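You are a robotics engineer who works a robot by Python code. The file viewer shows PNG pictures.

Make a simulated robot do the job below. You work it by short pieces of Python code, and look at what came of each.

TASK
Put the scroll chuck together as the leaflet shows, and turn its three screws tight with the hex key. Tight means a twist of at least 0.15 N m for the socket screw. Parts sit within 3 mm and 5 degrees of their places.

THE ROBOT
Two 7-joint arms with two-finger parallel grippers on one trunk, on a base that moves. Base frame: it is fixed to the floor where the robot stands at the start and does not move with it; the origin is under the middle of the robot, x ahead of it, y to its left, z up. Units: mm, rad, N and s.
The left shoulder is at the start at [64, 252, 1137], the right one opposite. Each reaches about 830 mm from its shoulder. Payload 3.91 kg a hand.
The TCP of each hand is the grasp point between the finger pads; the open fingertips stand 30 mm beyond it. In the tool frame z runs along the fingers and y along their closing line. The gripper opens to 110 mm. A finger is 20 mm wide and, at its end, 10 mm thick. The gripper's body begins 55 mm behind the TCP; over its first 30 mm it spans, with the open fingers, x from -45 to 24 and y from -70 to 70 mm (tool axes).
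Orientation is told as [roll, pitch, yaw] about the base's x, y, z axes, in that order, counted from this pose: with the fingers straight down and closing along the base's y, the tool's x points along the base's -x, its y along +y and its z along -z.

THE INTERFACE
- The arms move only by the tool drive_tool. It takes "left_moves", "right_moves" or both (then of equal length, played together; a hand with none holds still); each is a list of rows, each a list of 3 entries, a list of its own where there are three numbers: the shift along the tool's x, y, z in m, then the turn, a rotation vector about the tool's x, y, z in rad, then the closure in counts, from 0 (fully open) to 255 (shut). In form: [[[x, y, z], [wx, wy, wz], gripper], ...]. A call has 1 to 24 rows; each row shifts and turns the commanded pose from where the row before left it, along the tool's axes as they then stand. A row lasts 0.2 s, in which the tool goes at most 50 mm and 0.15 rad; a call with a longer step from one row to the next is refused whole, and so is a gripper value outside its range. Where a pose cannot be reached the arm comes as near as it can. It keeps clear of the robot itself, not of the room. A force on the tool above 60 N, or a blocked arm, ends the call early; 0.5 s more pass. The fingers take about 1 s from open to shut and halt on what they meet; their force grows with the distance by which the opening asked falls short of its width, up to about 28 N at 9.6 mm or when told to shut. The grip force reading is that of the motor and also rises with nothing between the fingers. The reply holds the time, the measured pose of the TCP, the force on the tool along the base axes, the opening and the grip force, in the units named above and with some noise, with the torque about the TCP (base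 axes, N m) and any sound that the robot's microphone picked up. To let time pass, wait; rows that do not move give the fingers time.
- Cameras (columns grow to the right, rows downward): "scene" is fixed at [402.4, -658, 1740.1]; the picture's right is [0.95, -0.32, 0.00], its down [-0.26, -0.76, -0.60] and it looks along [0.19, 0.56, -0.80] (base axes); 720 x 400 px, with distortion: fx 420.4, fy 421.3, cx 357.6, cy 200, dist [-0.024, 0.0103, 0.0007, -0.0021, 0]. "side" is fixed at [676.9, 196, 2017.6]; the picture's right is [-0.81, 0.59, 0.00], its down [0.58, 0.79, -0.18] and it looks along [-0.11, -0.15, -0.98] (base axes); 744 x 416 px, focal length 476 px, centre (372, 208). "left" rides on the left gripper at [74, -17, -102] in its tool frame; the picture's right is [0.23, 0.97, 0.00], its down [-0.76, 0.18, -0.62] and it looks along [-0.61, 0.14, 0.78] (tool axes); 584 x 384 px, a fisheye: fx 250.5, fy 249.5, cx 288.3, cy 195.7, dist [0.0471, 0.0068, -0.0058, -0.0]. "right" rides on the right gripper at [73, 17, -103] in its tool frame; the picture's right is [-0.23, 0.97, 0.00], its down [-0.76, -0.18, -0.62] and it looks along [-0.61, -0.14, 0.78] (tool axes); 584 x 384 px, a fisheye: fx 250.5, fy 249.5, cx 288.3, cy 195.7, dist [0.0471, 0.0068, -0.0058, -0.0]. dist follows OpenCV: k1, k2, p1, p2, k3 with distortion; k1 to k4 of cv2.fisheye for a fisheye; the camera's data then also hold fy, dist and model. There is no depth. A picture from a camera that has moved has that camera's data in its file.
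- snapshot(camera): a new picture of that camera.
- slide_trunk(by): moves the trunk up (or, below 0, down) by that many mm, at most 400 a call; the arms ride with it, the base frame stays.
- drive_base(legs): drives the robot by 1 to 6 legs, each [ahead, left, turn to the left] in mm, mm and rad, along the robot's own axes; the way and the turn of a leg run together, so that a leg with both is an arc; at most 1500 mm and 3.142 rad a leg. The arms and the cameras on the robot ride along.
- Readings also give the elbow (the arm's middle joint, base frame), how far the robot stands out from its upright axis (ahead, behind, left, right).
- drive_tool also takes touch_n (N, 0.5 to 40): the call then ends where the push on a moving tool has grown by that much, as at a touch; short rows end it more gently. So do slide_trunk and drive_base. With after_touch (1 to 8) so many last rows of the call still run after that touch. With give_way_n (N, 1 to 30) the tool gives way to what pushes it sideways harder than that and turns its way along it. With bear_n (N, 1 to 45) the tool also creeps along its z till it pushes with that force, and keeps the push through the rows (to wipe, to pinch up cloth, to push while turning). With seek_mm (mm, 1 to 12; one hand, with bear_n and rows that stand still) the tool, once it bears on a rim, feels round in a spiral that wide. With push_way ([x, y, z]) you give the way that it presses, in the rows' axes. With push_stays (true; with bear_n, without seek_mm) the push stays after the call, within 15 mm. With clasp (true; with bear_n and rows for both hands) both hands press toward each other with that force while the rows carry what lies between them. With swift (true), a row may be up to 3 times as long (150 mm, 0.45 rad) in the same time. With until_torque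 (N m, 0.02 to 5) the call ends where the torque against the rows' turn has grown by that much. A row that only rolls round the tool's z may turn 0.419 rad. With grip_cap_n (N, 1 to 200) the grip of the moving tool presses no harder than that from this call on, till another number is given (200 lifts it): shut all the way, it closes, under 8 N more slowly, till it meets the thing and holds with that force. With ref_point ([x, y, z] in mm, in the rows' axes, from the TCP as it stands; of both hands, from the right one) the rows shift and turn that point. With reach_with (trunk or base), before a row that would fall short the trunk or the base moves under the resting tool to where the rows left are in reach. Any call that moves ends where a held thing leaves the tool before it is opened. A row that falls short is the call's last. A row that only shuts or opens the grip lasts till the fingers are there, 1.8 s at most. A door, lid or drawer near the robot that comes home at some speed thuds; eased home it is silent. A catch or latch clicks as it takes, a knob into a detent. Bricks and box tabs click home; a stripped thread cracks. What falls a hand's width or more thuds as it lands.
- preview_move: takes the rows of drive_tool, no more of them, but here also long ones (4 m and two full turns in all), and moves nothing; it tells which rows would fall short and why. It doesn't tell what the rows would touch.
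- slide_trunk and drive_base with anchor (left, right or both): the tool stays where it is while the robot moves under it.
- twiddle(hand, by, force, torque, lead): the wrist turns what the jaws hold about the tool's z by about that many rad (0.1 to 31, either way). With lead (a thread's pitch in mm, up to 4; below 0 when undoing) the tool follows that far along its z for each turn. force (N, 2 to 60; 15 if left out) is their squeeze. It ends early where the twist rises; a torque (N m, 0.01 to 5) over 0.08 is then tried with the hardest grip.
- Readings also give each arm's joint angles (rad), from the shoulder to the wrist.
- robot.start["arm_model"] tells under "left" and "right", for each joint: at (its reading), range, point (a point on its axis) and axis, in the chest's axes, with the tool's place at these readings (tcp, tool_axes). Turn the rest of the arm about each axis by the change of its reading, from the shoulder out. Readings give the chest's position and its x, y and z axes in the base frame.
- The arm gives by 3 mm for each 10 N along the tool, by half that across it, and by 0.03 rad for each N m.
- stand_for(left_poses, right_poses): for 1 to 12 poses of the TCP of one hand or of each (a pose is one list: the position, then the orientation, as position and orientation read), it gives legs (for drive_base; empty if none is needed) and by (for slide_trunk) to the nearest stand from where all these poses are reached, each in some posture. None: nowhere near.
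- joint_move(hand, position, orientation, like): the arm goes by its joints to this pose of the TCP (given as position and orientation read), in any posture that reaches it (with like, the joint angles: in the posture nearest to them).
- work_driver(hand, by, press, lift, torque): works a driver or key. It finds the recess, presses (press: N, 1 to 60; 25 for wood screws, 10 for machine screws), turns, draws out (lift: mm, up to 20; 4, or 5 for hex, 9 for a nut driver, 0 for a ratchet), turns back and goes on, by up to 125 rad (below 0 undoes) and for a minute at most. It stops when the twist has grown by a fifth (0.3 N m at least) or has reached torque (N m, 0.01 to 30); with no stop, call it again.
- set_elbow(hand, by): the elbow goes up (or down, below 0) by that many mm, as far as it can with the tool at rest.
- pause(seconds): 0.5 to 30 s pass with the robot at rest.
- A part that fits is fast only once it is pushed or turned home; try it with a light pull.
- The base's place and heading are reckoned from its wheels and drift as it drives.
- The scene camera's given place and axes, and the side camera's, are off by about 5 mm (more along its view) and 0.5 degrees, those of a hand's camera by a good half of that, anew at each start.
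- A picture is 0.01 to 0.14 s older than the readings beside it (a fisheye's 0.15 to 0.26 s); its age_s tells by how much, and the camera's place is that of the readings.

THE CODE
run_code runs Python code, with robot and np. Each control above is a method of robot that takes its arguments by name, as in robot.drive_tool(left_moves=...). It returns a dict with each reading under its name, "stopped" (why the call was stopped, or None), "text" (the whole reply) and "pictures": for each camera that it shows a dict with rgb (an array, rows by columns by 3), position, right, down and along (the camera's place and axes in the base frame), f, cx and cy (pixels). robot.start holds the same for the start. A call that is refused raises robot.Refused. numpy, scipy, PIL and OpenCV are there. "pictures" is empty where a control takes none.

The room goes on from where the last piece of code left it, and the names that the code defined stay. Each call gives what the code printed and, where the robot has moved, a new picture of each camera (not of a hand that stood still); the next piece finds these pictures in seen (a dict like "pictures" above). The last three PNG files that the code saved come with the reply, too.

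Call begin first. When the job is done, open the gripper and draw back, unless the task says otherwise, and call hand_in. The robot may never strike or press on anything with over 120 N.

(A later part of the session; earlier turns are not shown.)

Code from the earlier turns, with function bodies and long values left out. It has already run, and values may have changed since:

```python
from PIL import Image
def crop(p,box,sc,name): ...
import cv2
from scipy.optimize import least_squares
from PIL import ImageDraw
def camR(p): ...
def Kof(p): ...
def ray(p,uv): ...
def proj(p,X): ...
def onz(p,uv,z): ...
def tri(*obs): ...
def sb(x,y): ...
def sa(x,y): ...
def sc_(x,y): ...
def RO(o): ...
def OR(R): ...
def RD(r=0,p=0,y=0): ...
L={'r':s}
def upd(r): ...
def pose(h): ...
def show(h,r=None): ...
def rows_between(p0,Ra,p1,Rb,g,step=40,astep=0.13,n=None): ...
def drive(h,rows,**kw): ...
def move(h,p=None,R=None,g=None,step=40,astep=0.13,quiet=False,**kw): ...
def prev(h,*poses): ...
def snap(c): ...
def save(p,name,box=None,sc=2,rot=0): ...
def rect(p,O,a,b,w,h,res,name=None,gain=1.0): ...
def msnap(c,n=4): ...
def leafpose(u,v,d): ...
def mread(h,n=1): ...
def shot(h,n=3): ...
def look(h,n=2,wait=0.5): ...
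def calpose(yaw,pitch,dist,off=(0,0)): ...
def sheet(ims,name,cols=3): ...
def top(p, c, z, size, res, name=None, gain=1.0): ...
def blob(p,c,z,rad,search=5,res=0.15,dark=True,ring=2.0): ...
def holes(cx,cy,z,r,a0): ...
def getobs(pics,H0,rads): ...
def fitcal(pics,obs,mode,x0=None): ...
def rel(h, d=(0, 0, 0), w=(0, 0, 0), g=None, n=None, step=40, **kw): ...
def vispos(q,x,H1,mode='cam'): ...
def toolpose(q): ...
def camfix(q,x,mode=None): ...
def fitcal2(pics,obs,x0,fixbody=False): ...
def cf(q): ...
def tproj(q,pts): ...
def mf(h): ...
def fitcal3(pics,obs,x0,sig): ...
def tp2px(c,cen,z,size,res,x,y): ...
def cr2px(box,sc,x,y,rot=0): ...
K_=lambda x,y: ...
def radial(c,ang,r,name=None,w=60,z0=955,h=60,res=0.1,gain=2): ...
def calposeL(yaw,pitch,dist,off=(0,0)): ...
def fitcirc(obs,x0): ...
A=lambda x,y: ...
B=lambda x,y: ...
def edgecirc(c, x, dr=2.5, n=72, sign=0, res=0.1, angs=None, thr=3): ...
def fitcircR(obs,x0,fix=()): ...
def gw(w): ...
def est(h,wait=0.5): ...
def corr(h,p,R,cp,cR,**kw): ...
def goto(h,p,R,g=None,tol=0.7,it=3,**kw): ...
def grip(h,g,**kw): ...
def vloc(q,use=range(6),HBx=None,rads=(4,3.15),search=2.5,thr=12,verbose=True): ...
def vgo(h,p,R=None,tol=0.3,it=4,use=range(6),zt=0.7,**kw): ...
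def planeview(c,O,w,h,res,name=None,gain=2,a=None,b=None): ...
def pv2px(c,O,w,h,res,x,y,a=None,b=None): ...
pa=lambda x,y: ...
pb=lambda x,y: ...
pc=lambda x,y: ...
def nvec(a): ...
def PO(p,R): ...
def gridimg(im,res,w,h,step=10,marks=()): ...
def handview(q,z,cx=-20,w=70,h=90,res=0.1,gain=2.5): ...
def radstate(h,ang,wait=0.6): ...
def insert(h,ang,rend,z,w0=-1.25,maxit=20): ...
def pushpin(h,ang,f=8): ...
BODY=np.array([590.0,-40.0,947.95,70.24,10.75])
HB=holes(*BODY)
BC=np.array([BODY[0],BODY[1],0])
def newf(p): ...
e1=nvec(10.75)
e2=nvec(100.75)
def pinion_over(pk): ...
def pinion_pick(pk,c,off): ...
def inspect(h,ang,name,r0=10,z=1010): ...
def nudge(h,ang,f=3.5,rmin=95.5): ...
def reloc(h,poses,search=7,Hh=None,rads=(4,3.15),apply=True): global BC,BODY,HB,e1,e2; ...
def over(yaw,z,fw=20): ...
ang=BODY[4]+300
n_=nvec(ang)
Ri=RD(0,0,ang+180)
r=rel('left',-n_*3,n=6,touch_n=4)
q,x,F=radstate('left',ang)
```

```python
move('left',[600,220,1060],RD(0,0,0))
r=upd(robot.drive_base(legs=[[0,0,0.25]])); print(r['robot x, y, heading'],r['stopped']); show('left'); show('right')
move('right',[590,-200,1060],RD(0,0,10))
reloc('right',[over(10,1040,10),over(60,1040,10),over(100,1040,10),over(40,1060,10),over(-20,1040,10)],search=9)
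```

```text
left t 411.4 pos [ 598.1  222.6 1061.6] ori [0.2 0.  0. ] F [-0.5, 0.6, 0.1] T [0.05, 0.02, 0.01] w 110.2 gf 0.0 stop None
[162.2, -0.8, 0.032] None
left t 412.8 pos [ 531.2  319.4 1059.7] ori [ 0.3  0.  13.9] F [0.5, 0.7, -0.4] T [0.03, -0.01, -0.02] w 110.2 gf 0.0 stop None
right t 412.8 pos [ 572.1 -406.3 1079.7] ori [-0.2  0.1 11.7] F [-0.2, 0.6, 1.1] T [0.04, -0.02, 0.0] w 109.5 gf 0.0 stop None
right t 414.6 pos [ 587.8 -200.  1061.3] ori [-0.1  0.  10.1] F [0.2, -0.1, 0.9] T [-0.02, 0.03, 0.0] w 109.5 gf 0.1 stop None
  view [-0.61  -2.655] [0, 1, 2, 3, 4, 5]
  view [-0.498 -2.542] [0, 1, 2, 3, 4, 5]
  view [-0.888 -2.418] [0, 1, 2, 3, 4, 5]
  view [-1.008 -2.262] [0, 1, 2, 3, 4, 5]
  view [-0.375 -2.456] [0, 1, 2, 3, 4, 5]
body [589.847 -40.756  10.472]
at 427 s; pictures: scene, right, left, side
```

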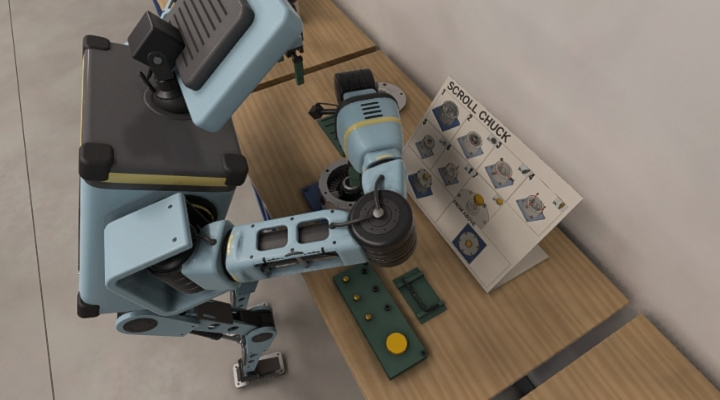

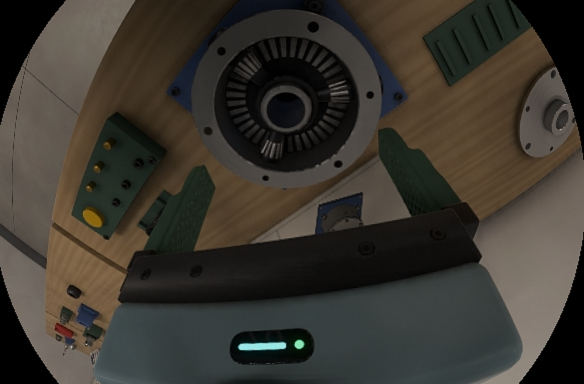

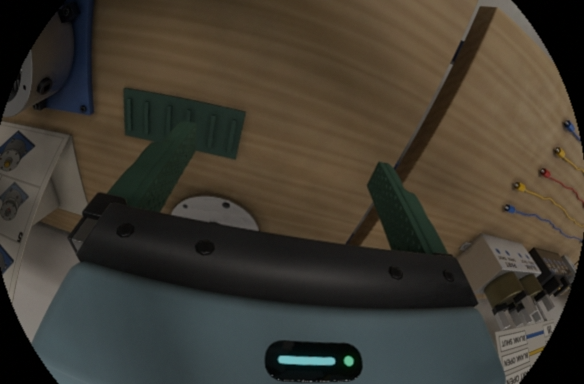

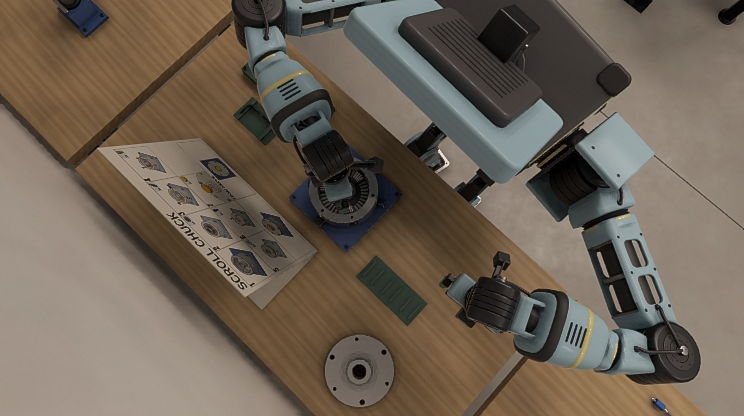

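```python
Rr=RD(0,0,10.5)
SH=np.array([1.95,0,0])
PINS=[np.array(p)+SH for p in ([502.8,-260.1,899],[511.8,-309.4,899],[520.9,-358.6,899])]
SCR=[np.array(p)+SH for p in ([549.9,-251.3,892.3],[559.2,-300.7,892.3],[568.5,-350.1,892.3])]
move('right',[540,-200,1030],Rr,g=gw(26))
move('right',PINS[0]+[0,0,45],Rr)
q=look('right',4); c=cf(q); print(c['cp'],q['j'])
def ringmarks(im,res,w,h,rs,cen=(0,0)):
    I=Image.fromarray(im); d=ImageDraw.Draw(I); X=(w/2+cen[0])/res;Y=(h/2+cen[1])/res
    for r in rs: d.ellipse([X-r/res,Y-r/res,X+r/res,Y+r/res],outline=(255,0,0))
    d.line([X-5,Y,X+5,Y],fill=(255,0,0)); d.line([X,Y-5,X,Y+5],fill=(255,0,0))
    return np.array(I)
Image.fromarray(ringmarks(planeview(c,PINS[0],40,40,0.05,None,2),0.05,40,40,[4,6])).save('a.png')
```

```text
right t 428.1 pos [ 540.1 -200.5 1029. ] ori [ 0.2 -0.2 10.5] F [0.4, -0.4, 0.5] T [-0.03, 0.0, 0.0] w 25.6 gf 0.0 stop None
right t 429.1 pos [ 501.7 -261.   943.2] ori [-0.2  0.2 10.4] F [-0.3, -0.3, -0.8] T [-0.03, -0.01, 0.04] w 25.6 gf 0.0 stop None
[ 500.942 -261.263  942.553] [2.114, 1.216, -1.634, 2.48, 1.585, -1.559, 1.114]
at 430 s; pictures: scene, right, side, a.png
```

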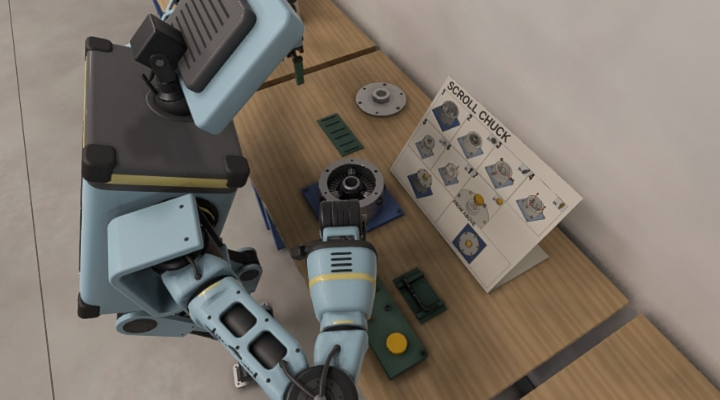

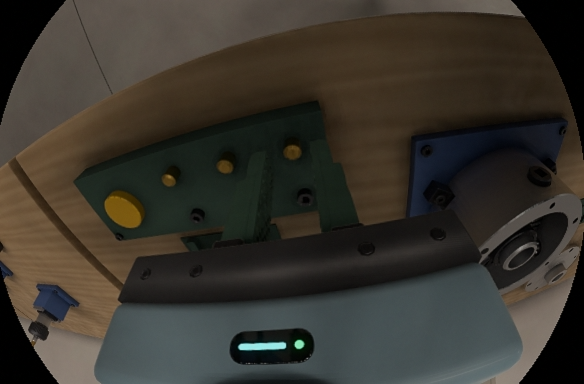

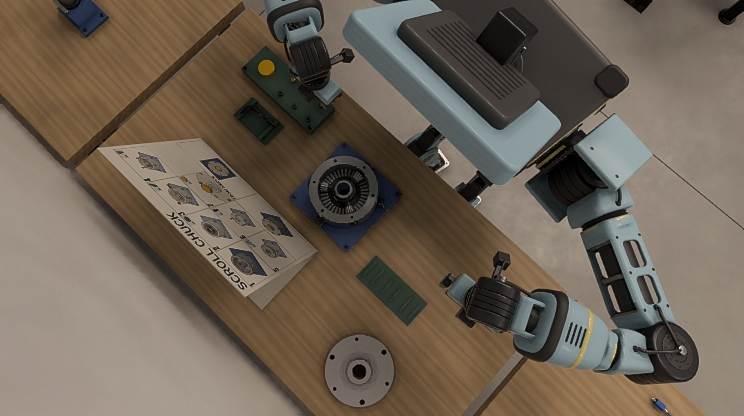

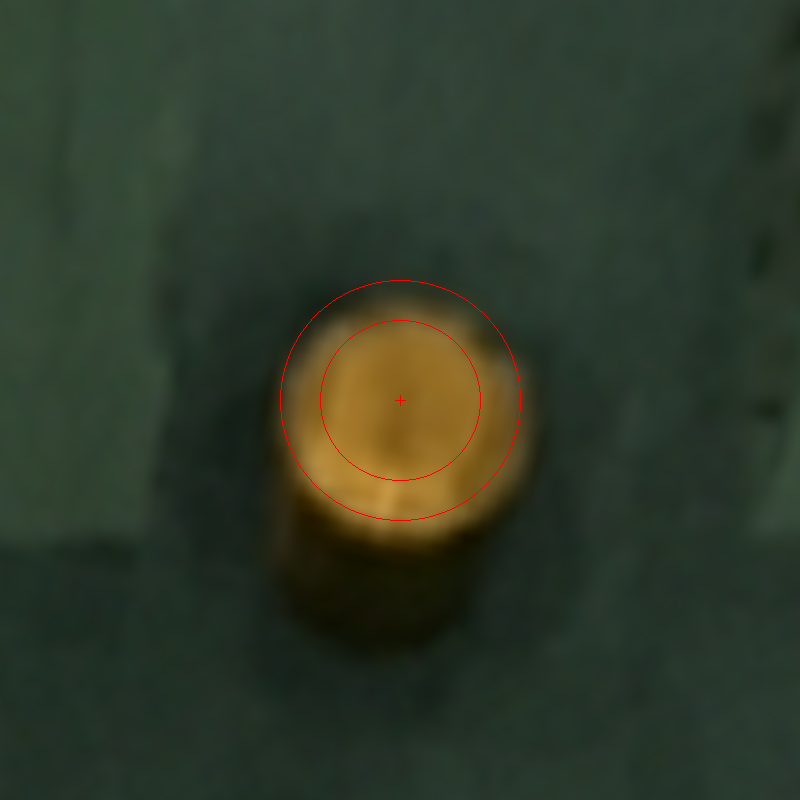

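```python
def redpic(c):
    o=dict(c); im=c['rgb'].astype(float); v=np.clip(im[...,0]*1.5-im[...,2]*0.5,0,255); o['rgb']=np.dstack([v,v,v]).astype(np.uint8); return o
def findpin(c,g,z=897,search=5):
    X,uv,scr,mn=blob(redpic(c),g,z,6.0,search=search,dark=False,res=0.1); return X,scr
def center_on(h,finder,g,z,tol=0.35,it=4):
    for i in range(it+1):
        q=look(h,2); c=cf(q); X,scr=finder(c,g); d=np.array([X[0],X[1],z])-c['cp']; print('   off',np.round(d,2),int(scr))
        if (np.linalg.norm(d[:2])<tol and abs(d[2])<0.9) or i==it: break
        rel(h,d,step=4)
    return c,X
def pin_pick(k):
    c,X=center_on('right',findpin,PINS[k],935,tol=1.0,it=1)
    c,X=center_on('right',findpin,PINS[k],917.5,tol=0.5,it=3)
    grip('right',255); qg=look('right',3); cg=cf(qg); X,scr=findpin(cg,PINS[k]); print('in hand',cg['cR'].T@(X-cg['cp']),cg['cp'],mf('right'))
    rel('right',(0,0,8),n=6,touch_n=8); show('right'); rel('right',(0,0,17),n=6,touch_n=8); rel('right',(0,0,75),n=3); q=look('right',4); show('right')
    return qg,q
def handside(q,cz=33,w=40,h=50,res=0.05,gain=2.5,x=0):
    c=cf(q); R=c['cR']; Oh=c['cp']+R@[x,0,cz]
    return planeview(c,Oh,w,h,res,None,gain,a=-R[:,1],b=R[:,2])
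qg,q=pin_pick(0)
sheet([cv2.resize(np.clip(k['rgb'][120:200,250:330]*2.2,0,255).astype(np.uint8),None,fx=9,fy=9,interpolation=cv2.INTER_CUBIC) for k in (qg,q)],'a.png',2)
```

```text
off [ 3.64  0.65 -7.6 ] 66
   off [-0.43 -0.23 -3.53] 60
   off [ -0.45  -0.18 -21.08] 57
   off [ 0.55 -0.89 -0.22] 54
   off [ 0.03  0.27 -0.57] 57
right t 435.5 pos [ 506.  -261.1  917.8] ori [-0.3  0.2 10.4] F [0.2, -0.1, 0.2] T [0.0, 0.03, -0.01] w 10.7 gf 27.9 stop None
in hand [-0.198 -0.351 21.024] [ 506.252 -260.35   918.023] [ 0.04  0.54 -0.01]
right t 437.4 pos [ 506.4 -260.9  925.7] ori [-0.3  0.3 10.4] F [-1.0, 1.0, -0.6] T [0.03, 0.01, 0.03] w 10.7 gf 28.2 stop None
right t 440.6 pos [ 504.8 -258.5 1019. ] ori [-0.3  0.2 10.4] F [0.8, -1.1, 0.2] T [-0.02, 0.02, -0.02] w 10.7 gf 27.7 stop None
at 441 s; pictures: scene, right, side, a.png
```

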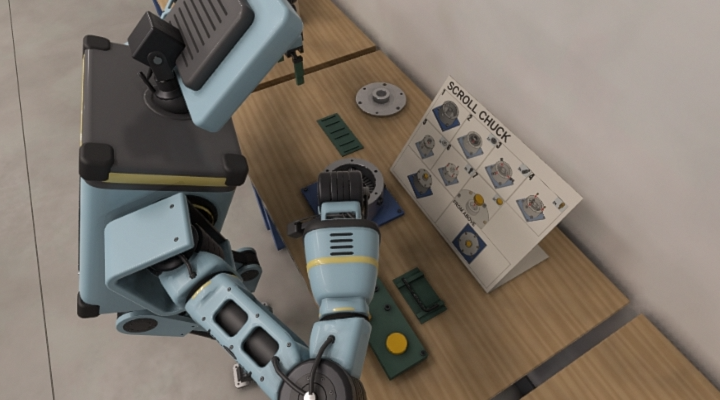

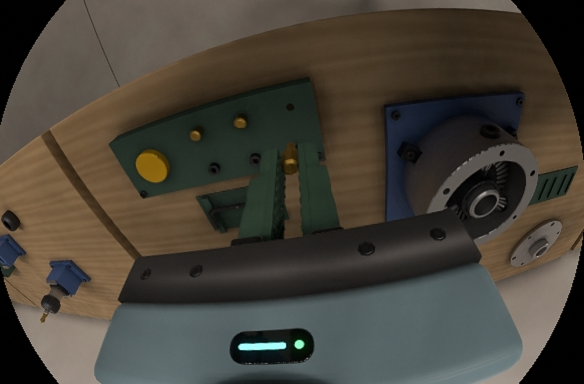

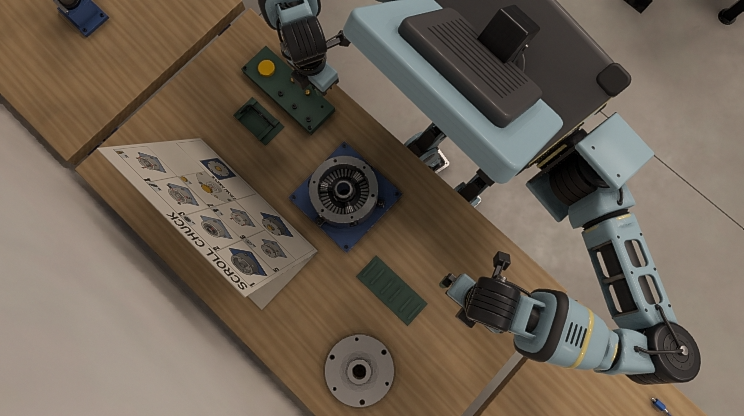

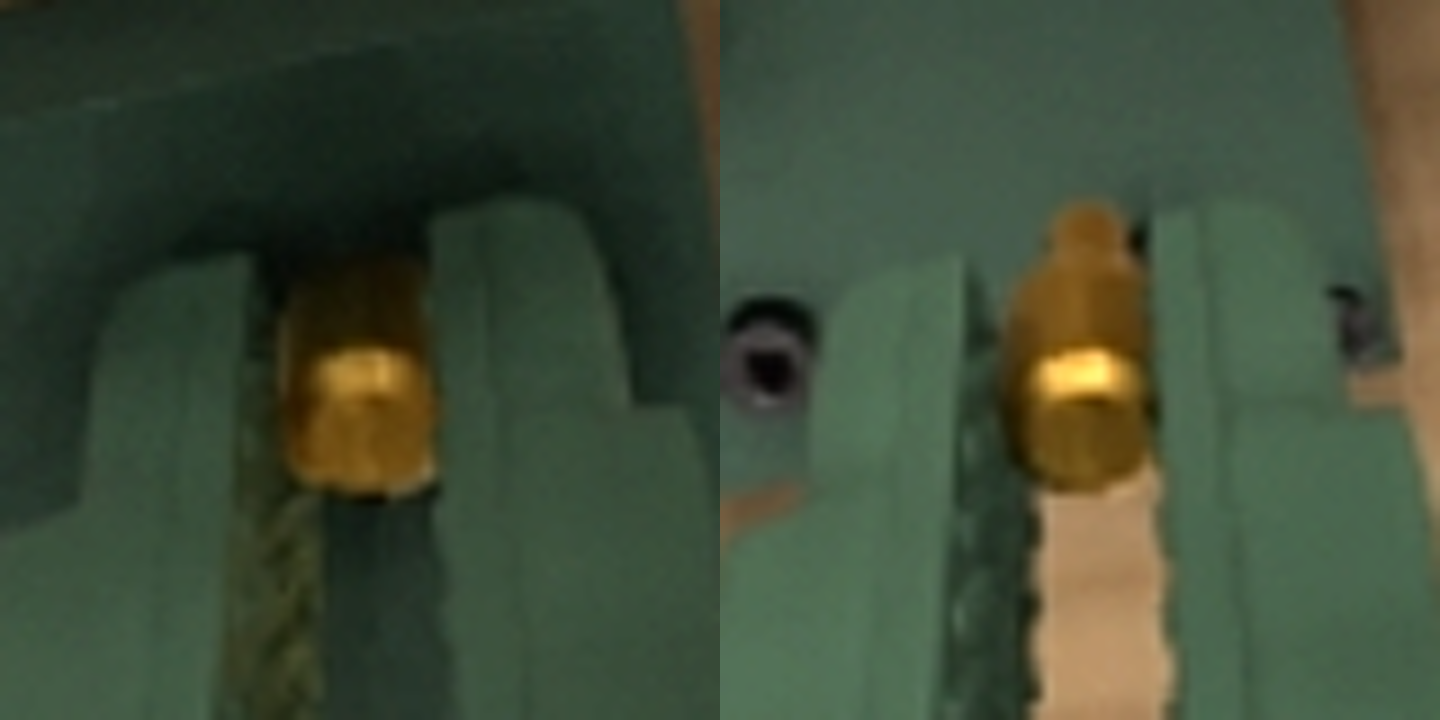

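```python
def tool_from_px(q,uv,x=None,z=None):
    c=cf(q); d=c['cR'].T@ray(c,uv); o=c['cR'].T@(c['position']-c['cp'])
    t=(x-o[0])/d[0] if x is not None else (z-o[2])/d[2]
    return o+d*t
print(tool_from_px(q,(250+(1088-720)/9-.5,120+200/9-.5),x=2.3), tool_from_px(q,(250+(1050-720)/9-.5,120+235/9-.5),x=0),tool_from_px(q,(250+(1126-720)/9-.5,120+230/9-.5),x=0))
inh=np.array([-0.2,-0.3,0])
def pin_over(k,use,inh,z=1001):
    tg=HB[k]-Rr@inh; tg[2]=z
    move('right',tg+[0,0,20],Rr,quiet=True); move('right',tg,Rr,step=5,quiet=True)
    c=vgo('right',tg,Rr,tol=0.3,use=use,zt=1.0)
    return c,tg
c,tg=pin_over(3,(2,3,4),inh,z=1003)
def zoom(q,name=None,box=(240,100,340,200),sc=8,gain=2):
    im=cv2.resize(np.clip(q['rgb'][box[1]:box[3],box[0]:box[2]]*float(gain),0,255).astype(np.uint8),None,fx=sc,fy=sc,interpolation=cv2.INTER_CUBIC)
    if name: Image.fromarray(im).save(name)
    return im
zoom(c,'a.png');
```

```text
[ 2.3    0.611 49.034] [ 0.    -2.919 49.043] [ 0.     3.042 47.285]
  vloc [ 519.32  -52.93 1001.86] d [0.09 0.31 0.56] holes [(2, 68), (3, 21), (4, 55)] res 0.27 ori [ 0.11 -0.01 10.38]
  vloc [ 520.38  -53.32 1003.91] d [-0.58  0.09 -0.37] holes [(2, 65), (3, 29), (4, 55)] res 0.18 ori [ 0.15  0.01 10.38]
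at 445 s; pictures: scene, right, side, a.png
```

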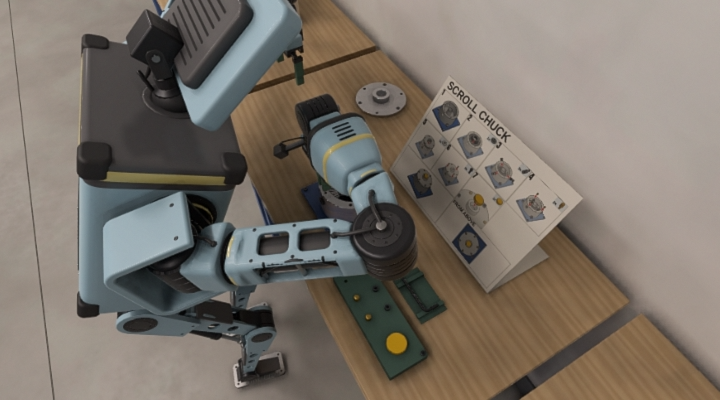

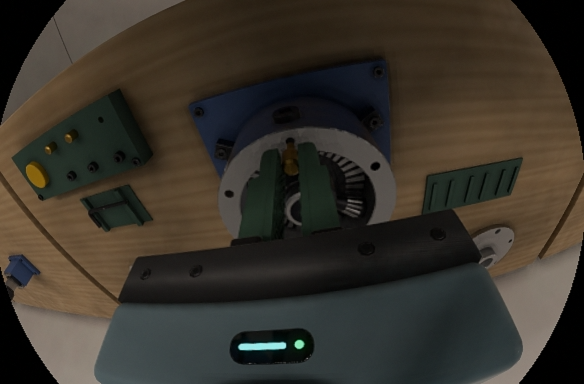

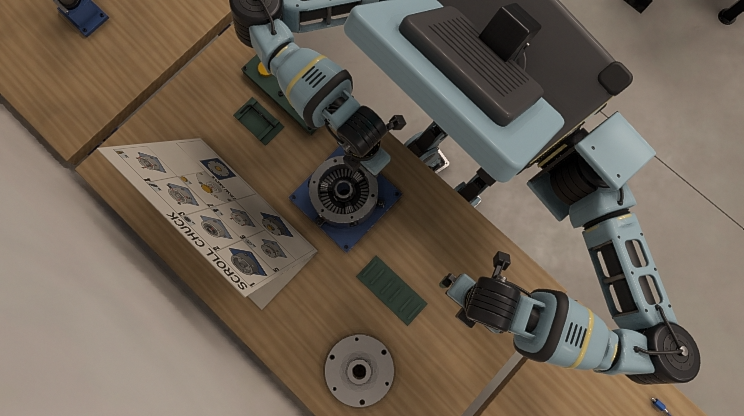

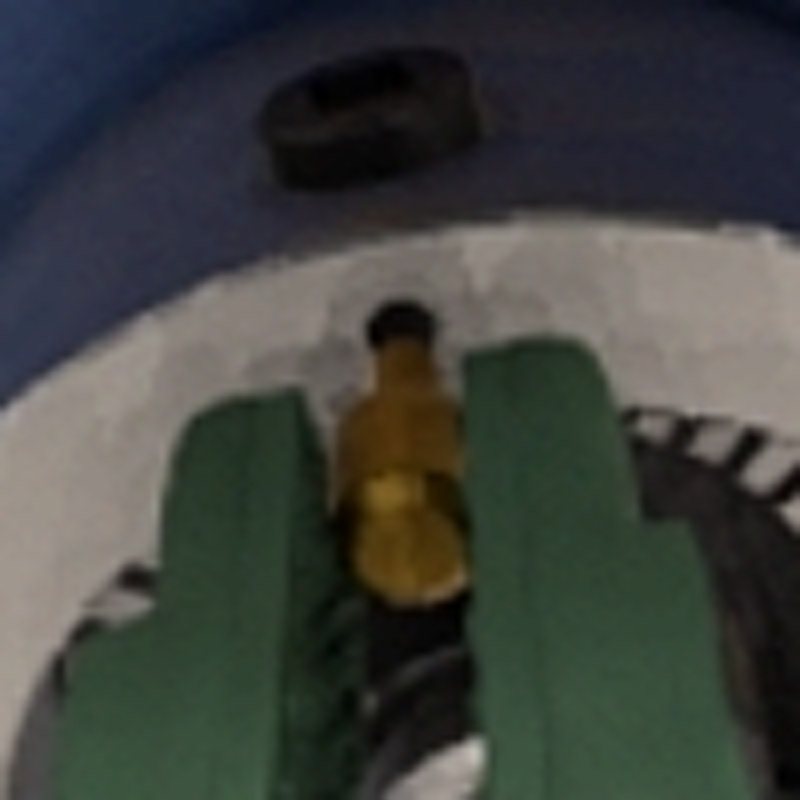

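```python
tg[2]=998.3
c=vgo('right',tg,Rr,tol=0.25,use=(2,4),zt=0.8); im1=zoom(c)
r=rel('right',(0,0,-6),n=10,touch_n=3); c=vloc(look('right',2),(2,4)); print(mf('right'),r['stopped']); im2=zoom(c)
sheet([im1,im2],'a.png',2)
```

```text
vloc [ 520.16  -53.3  1003.9 ] d [-0.74  0.11 -0.29] holes [(2, 62), (4, 52)] res 0.09 ori [ 0.15  0.01 10.38]
  vloc [520.51 -53.35 998.61] d [ 0.34 -0.4   0.14] holes [(2, 67), (4, 55)] res 0.03 ori [ 0.08  0.06 10.34]
  vloc [520.57 -54.25 993.28] d [-0.07 -0.25 -0.93] holes [(2, 68), (4, 56)] res 0.07 ori [ 0.16 -0.04 10.36]
[0.44 0.44 0.96] None
at 450 s; pictures: scene, right, side, a.png
```

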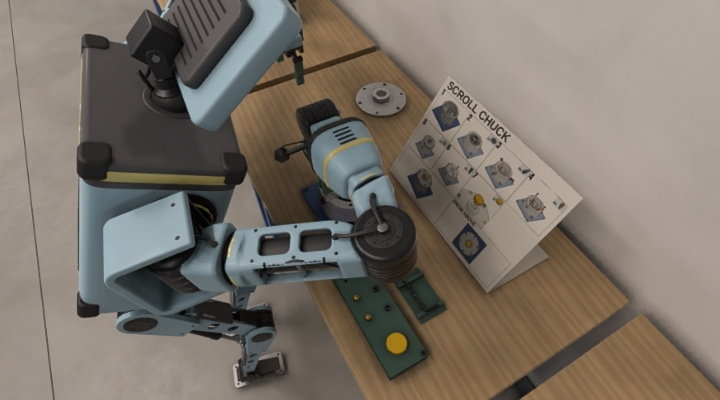

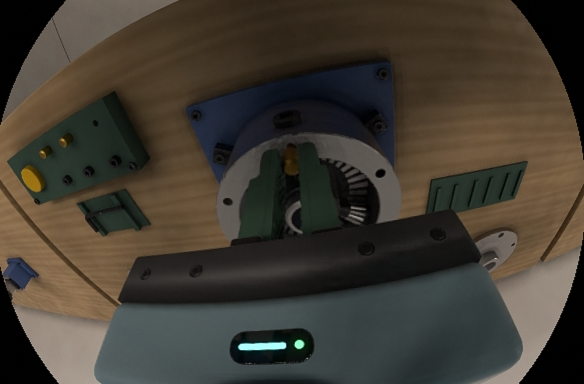

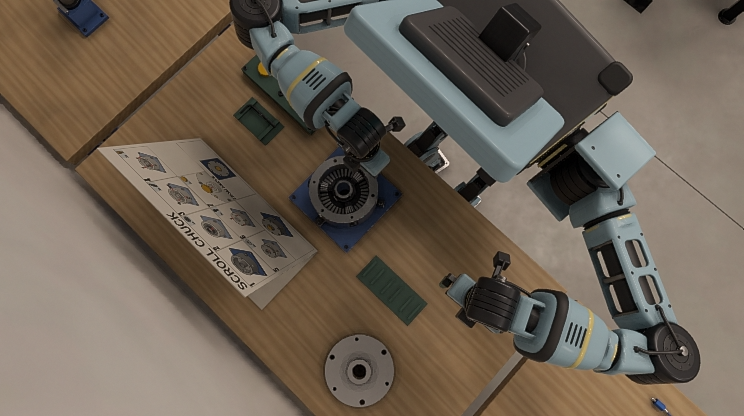

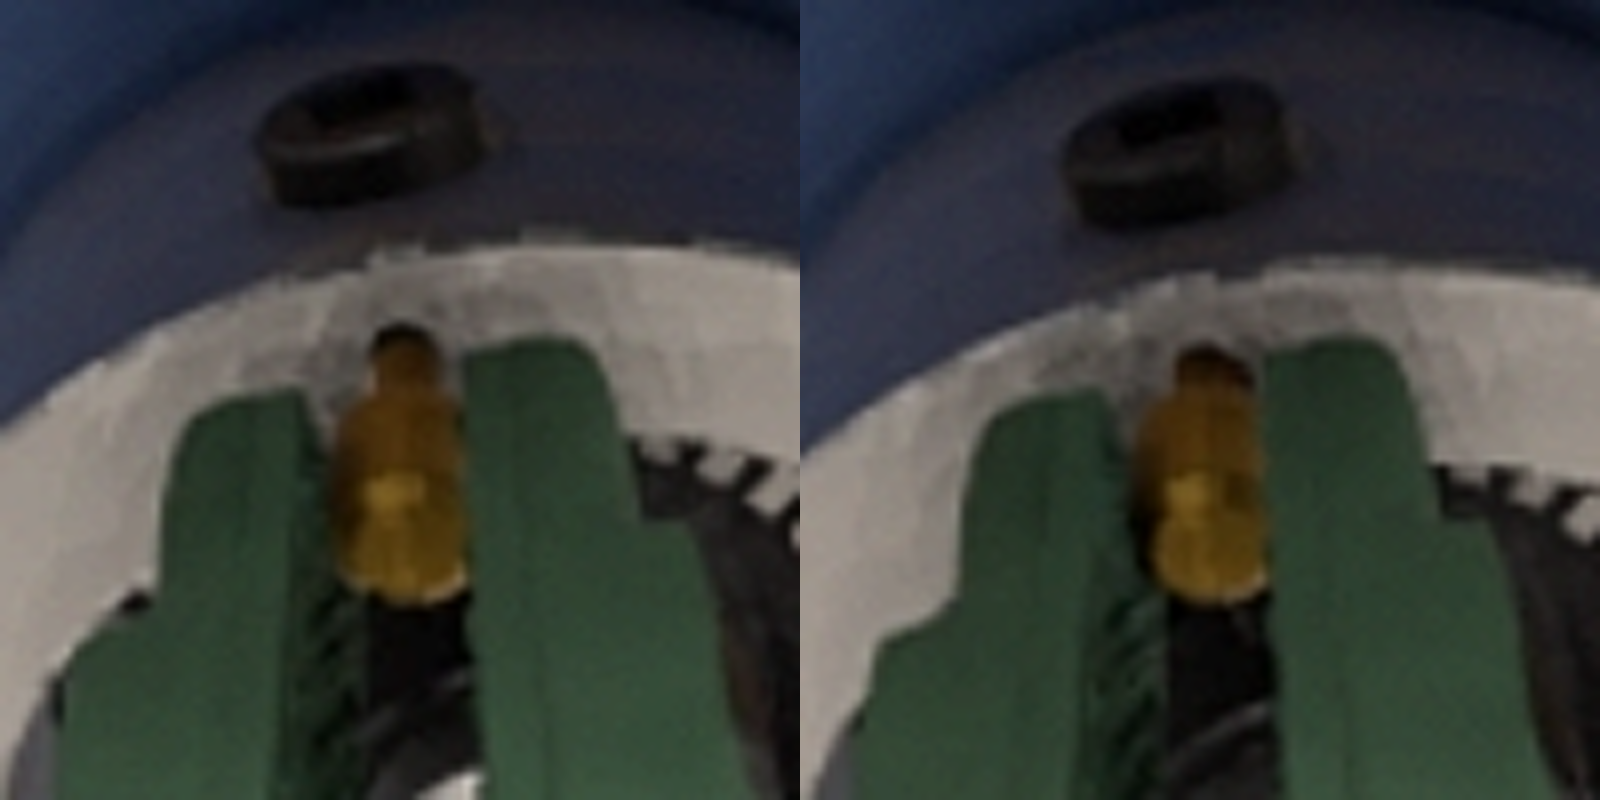

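```python
def descend(h,tg,use,zend,f=5,step=4,maxit=8,**kw):
    c=vloc(look(h,2),use,**kw)
    for i in range(maxit):
        d=np.array(tg)-c['cp']; d[2]=-min(step,c['cp'][2]-zend+0.3)
        if c['cp'][2]<zend+0.2: break
        d[:2]=np.clip(d[:2]*0.8,-1,1)
        r=rel(h,d,n=6,touch_n=f); c=vloc(look(h,2),use,**kw); print('     F',mf(h),'STOP' if r['stopped'] else '')
        if r['stopped']: break
    return c
c=descend('right',tg,(2,4),979); zoom(c,'a.png');
```

```text
vloc [520.57 -54.29 993.28] d [-0.08 -0.28 -0.93] holes [(2, 63), (4, 54)] res 0.07 ori [ 0.15 -0.03 10.37]
  vloc [520.44 -53.41 988.96] d [ 0.12  0.16 -0.39] holes [(2, 67), (4, 54)] res 0.15 ori [-0.13 -0.18 10.31]
     F [ 3.65 -0.82  0.87] 
  vloc [520.53 -53.72 984.38] d [-0.19  0.33 -0.27] holes [(2, 63), (4, 52)] res 0.12 ori [ 0.12 -0.17 10.24]
     F [3.42 0.9  1.12] 
  vloc [520.62 -53.38 980.45] d [-0.92  0.03 -1.26] holes [(2, 69), (4, 56)] res 0.13 ori [-0.09 -0.27 10.33]
     F [ 4.48 -1.53  1.79] 
  vloc [520.72 -53.4  980.46] d [-0.03 -0.4  -1.48] holes [(2, 67), (4, 55)] res 0.32 ori [-0.21 -0.08 10.55]
     F [ 1.48 -0.54  0.36] STOP
at 459 s; pictures: scene, right, side, a.png
```

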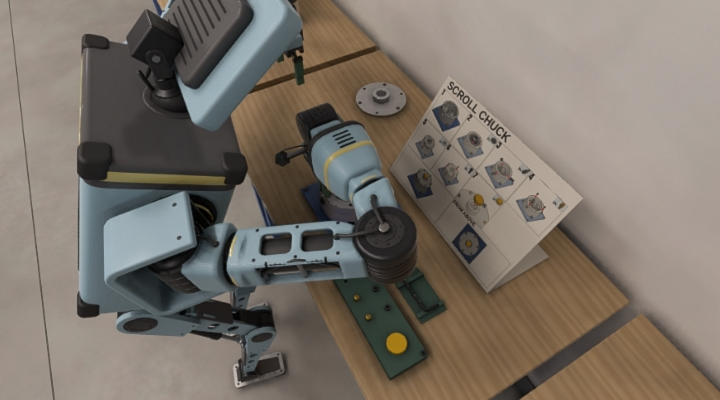

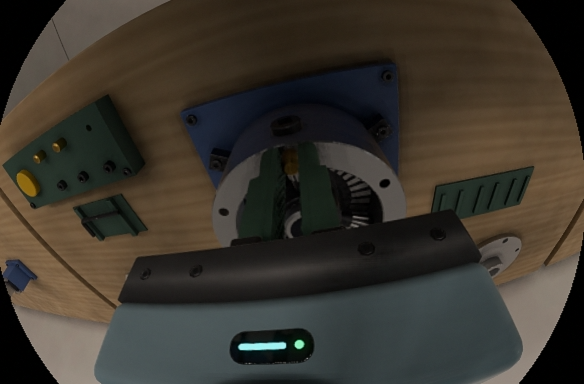

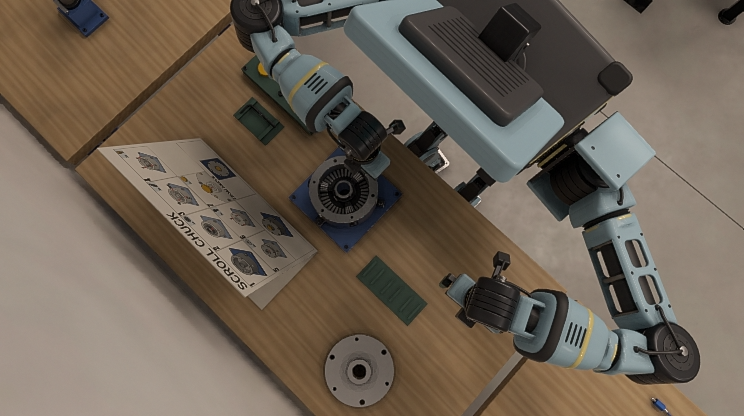

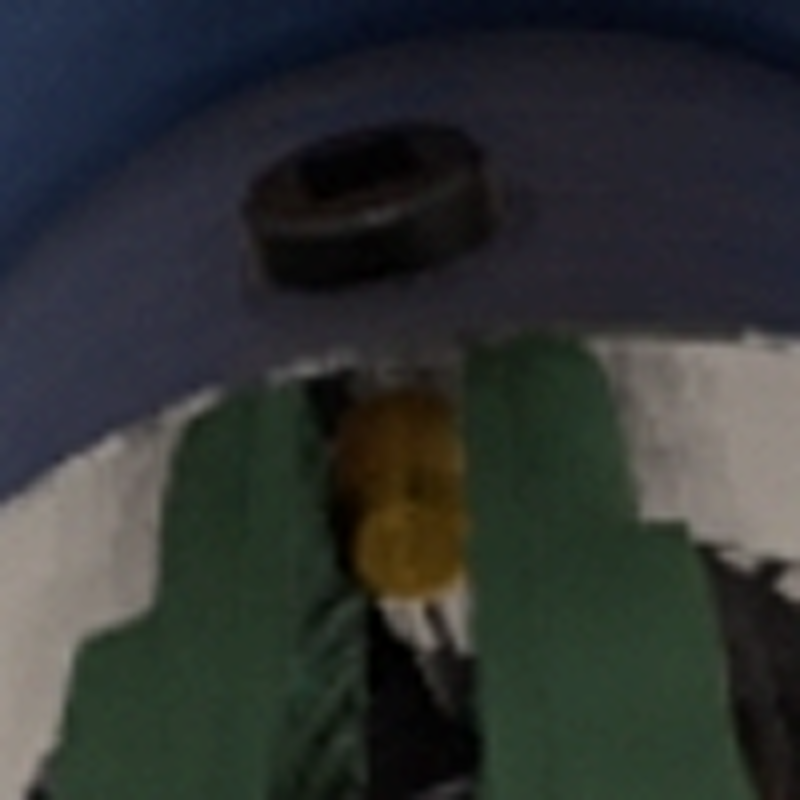

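```python
grip('right',gw(26)); rel('right',(0,0,25),n=4); q=look('right',3); c=vloc(q,(2,4)); X,scr=findpin(c,HB[3],z=961); print('pin top',X-HB[3],scr); im1=zoom(c)
move('right',[520,-200,1020],Rr,quiet=True); move('right',PINS[1]+[0,0,50],Rr)
qg,q=pin_pick(1)
sheet([im1,zoom(q)],'a.png',2)
```

```text
right t 459.1 pos [520.5 -53.3 980.7] ori [-0.2  0.  10.7] F [0.1, -0.1, 0.1] T [0.0, 0.03, 0.01] w 25.7 gf 0.1 stop None
  vloc [ 519.66  -52.52 1005.36] d [-0.43 -0.59 -0.34] holes [(2, 67), (4, 41)] res 0.07 ori [-0.17 -0.02 10.62]
pin top [-0.238  0.335 13.05 ] 38.383950563940225
right t 463.4 pos [ 513.7 -310.5  951.6] ori [ 0.1  0.2 10.4] F [0.6, 0.4, -0.2] T [0.01, 0.0, -0.01] w 25.7 gf 0.1 stop None
   off [  0.4    1.42 -17.01] 75
   off [-0.   -0.66  1.23] 61
   off [  0.01  -0.59 -16.27] 65
   off [ 0.21  0.41 -0.81] 64
right t 468.7 pos [ 516.1 -310.2  918.4] ori [-0.1  0.1 10.2] F [-0.3, -0.5, -0.3] T [0.0, 0.03, -0.02] w 10.5 gf 28.0 stop None
in hand [-0.272 -0.555 21.311] [ 515.203 -309.535  918.31 ] [ 0.21  0.14 -0.12]
right t 470.8 pos [ 514.5 -308.   925.6] ori [-0.2  0.1 10.2] F [-0.1, -1.2, -0.8] T [-0.04, -0.03, -0.03] w 10.5 gf 28.3 stop None
right t 474.0 pos [ 515.1 -308.5 1014.9] ori [-0.1  0.1 10.2] F [0.2, -1.4, -0.5] T [0.0, 0.01, -0.03] w 10.5 gf 28.0 stop None
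at 474 s; pictures: scene, right, side, a.png
```

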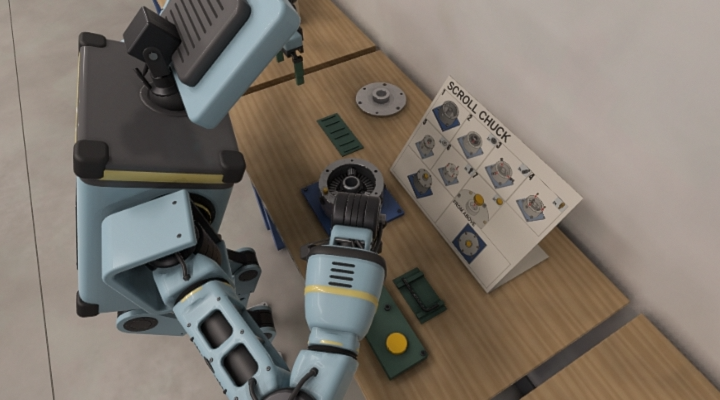

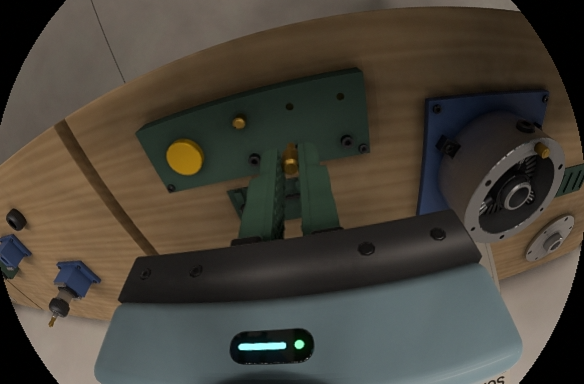

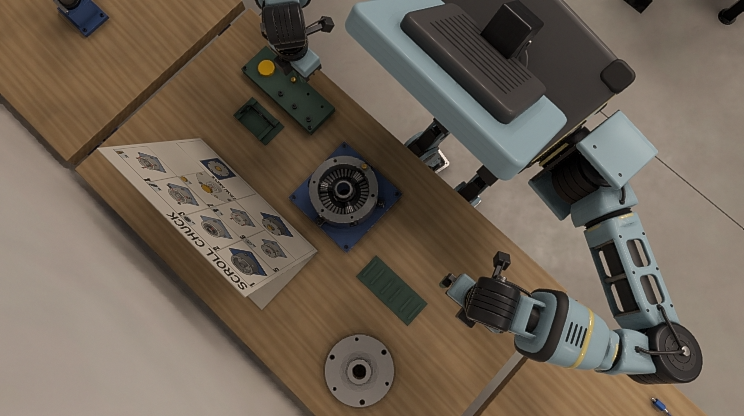

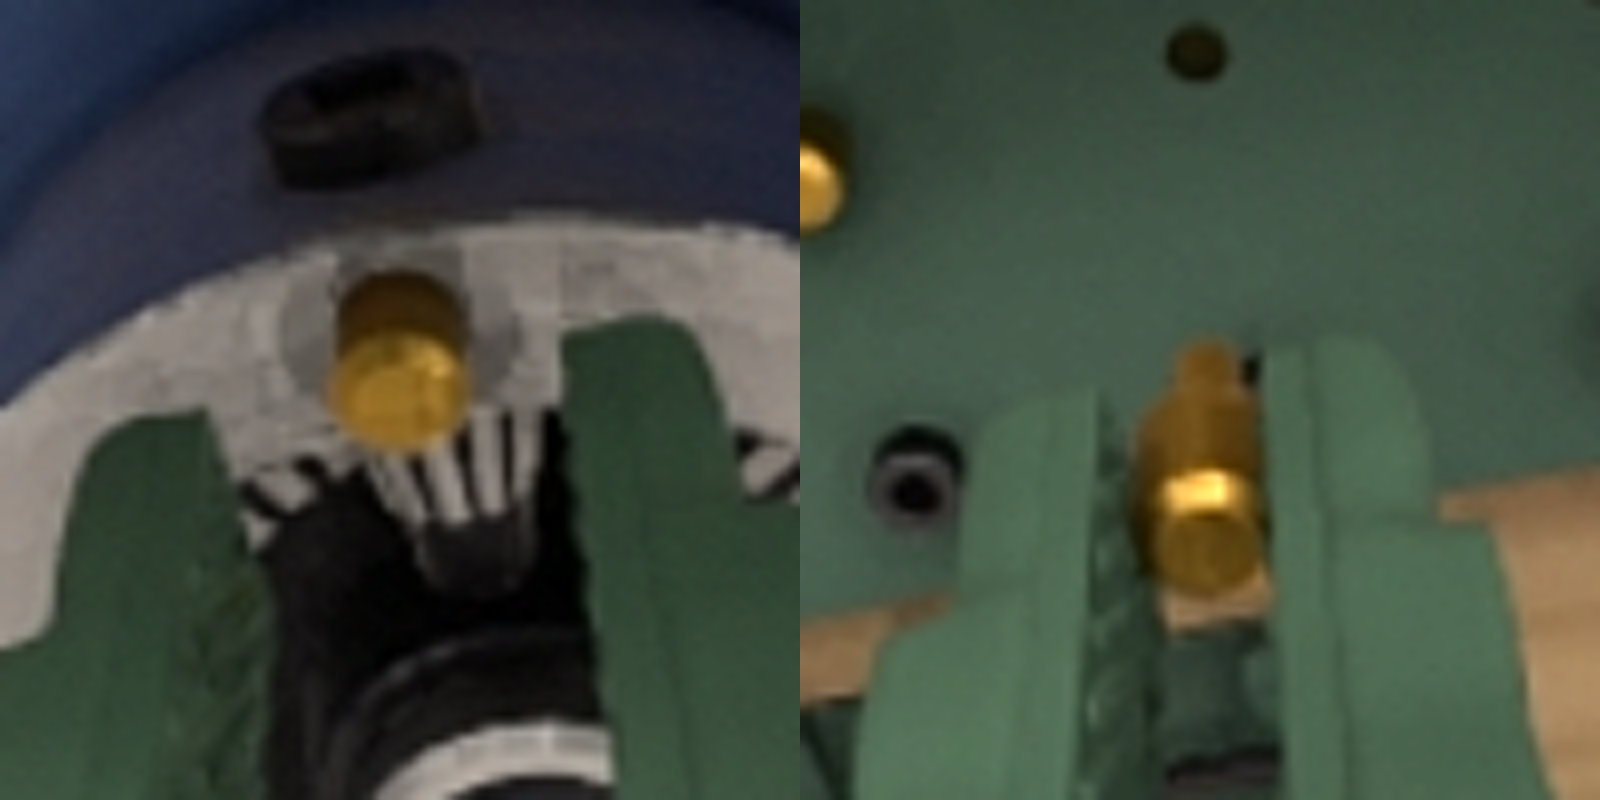

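```python
def pin_put(k,use,inh):
    tg=HB[k]-Rr@inh; tg[2]=1035
    move('right',[540,-200,1035],Rr,quiet=True)
    move('right',tg,Rr,quiet=True); tg[2]=1003; r=move('right',tg,Rr,step=8)
    c=vgo('right',tg,Rr,tol=0.6,use=use,zt=1.5,it=2)
    tg[2]=998.3
    c=vgo('right',tg,Rr,tol=0.25,use=use,zt=0.8); im1=zoom(c)
    c=descend('right',tg,use,979,f=4); im2=zoom(c)
    sheet([im1,im2],'a.png',2); return c,tg
c,tg=pin_put(1,(0,2,4,5),np.array([0.05,-0.35,0])); print(tg)
```

```text
right t 478.5 pos [ 612.8   27.8 1001.1] ori [ 0.3  0.1 10.1] F [0.3, 0.4, -0.2] T [0.01, 0.01, -0.01] w 10.5 gf 28.3 stop None
  vloc [ 611.98   27.96 1002.49] d [-0.44  0.37 -0.03] holes [(0, 60), (2, 37), (4, 39), (5, 57)] res 0.13 ori [ 0.26  0.08 10.16]
  vloc [ 613.12   25.72 1002.28] d [ 0.29  0.09 -0.04] holes [(0, 62), (2, 36), (4, 39), (5, 59)] res 0.17 ori [-0.5  -0.11 10.67]
  vloc [ 614.71   25.09 1004.02] d [ 0.02 -0.56 -0.06] holes [(0, 65), (2, 37), (4, 39), (5, 61)] res 0.12 ori [ 0.21  0.08 10.65]
  vloc [ 614.66   25.19 1004.05] d [ 0.01 -0.47 -0.03] holes [(0, 62), (2, 36), (4, 38), (5, 58)] res 0.13 ori [ 0.2   0.08 10.66]
  vloc [612.63  25.87 998.89] d [-1.1  -0.1  -0.08] holes [(0, 60), (2, 36), (4, 39), (5, 57)] res 0.14 ori [ 0.27  0.08 10.2 ]
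  vloc [612.93  26.91 998.14] d [ 0.09  0.23 -0.4 ] holes [(0, 61), (2, 37), (4, 39), (5, 57)] res 0.16 ori [-0.2  -0.07 10.43]
  vloc [612.64  25.87 996.99] d [-0.47  0.51 -1.35] holes [(0, 66), (2, 39), (4, 41), (5, 61)] res 0.19 ori [-0.18  0.   10.4 ]
  vloc [613.9   25.72 998.58] d [-0.24  0.55  0.02] holes [(0, 65), (2, 39), (4, 41), (5, 62)] res 0.13 ori [ 0.28 -0.22 10.95]
  vloc [613.88  25.65 998.62] d [-0.26  0.48  0.01] holes [(0, 61), (2, 36), (4, 39), (5, 58)] res 0.12 ori [ 0.28 -0.22 10.96]
  vloc [613.57  24.84 994.86] d [-0.    0.19 -0.36] holes [(0, 60), (2, 36), (4, 38), (5, 58)] res 0.17 ori [ 0.28 -0.24 10.99]
     F [0.07 0.02 0.1 ] 
  vloc [614.    25.29 990.88] d [-0.76  0.24 -0.65] holes [(0, 62), (2, 37), (4, 39), (5, 60)] res 0.14 ori [ 0.29 -0.17 11.  ]
     F [ 0.1  -0.38 -0.37] 
  vloc [613.4   25.62 986.64] d [-0.1   0.68  0.09] holes [(0, 65), (2, 37), (4, 40), (5, 59)] res 0.19 ori [ 0.18 -0.02 10.86]
     F [ 1.67 -1.75  0.16] 
  vloc [613.45  25.57 982.4 ] d [-0.59  0.5   0.44] holes [(0, 63), (2, 37), (4, 40), (5, 60)] res 0.23 ori [ 0.21  0.04 10.88]
     F [ 1.8  -1.58  0.36] 
  vloc [613.36  25.49 981.03] d [0.33 1.18 0.29] holes [(0, 62), (2, 36), (4, 39), (5, 60)] res 0.24 ori [ 0.28 -0.02 10.84]
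     F [ 2.66 -1.08  0.58] STOP
[613.311  25.797 998.3  ]
at 496 s; pictures: scene, right, side, a.png
```

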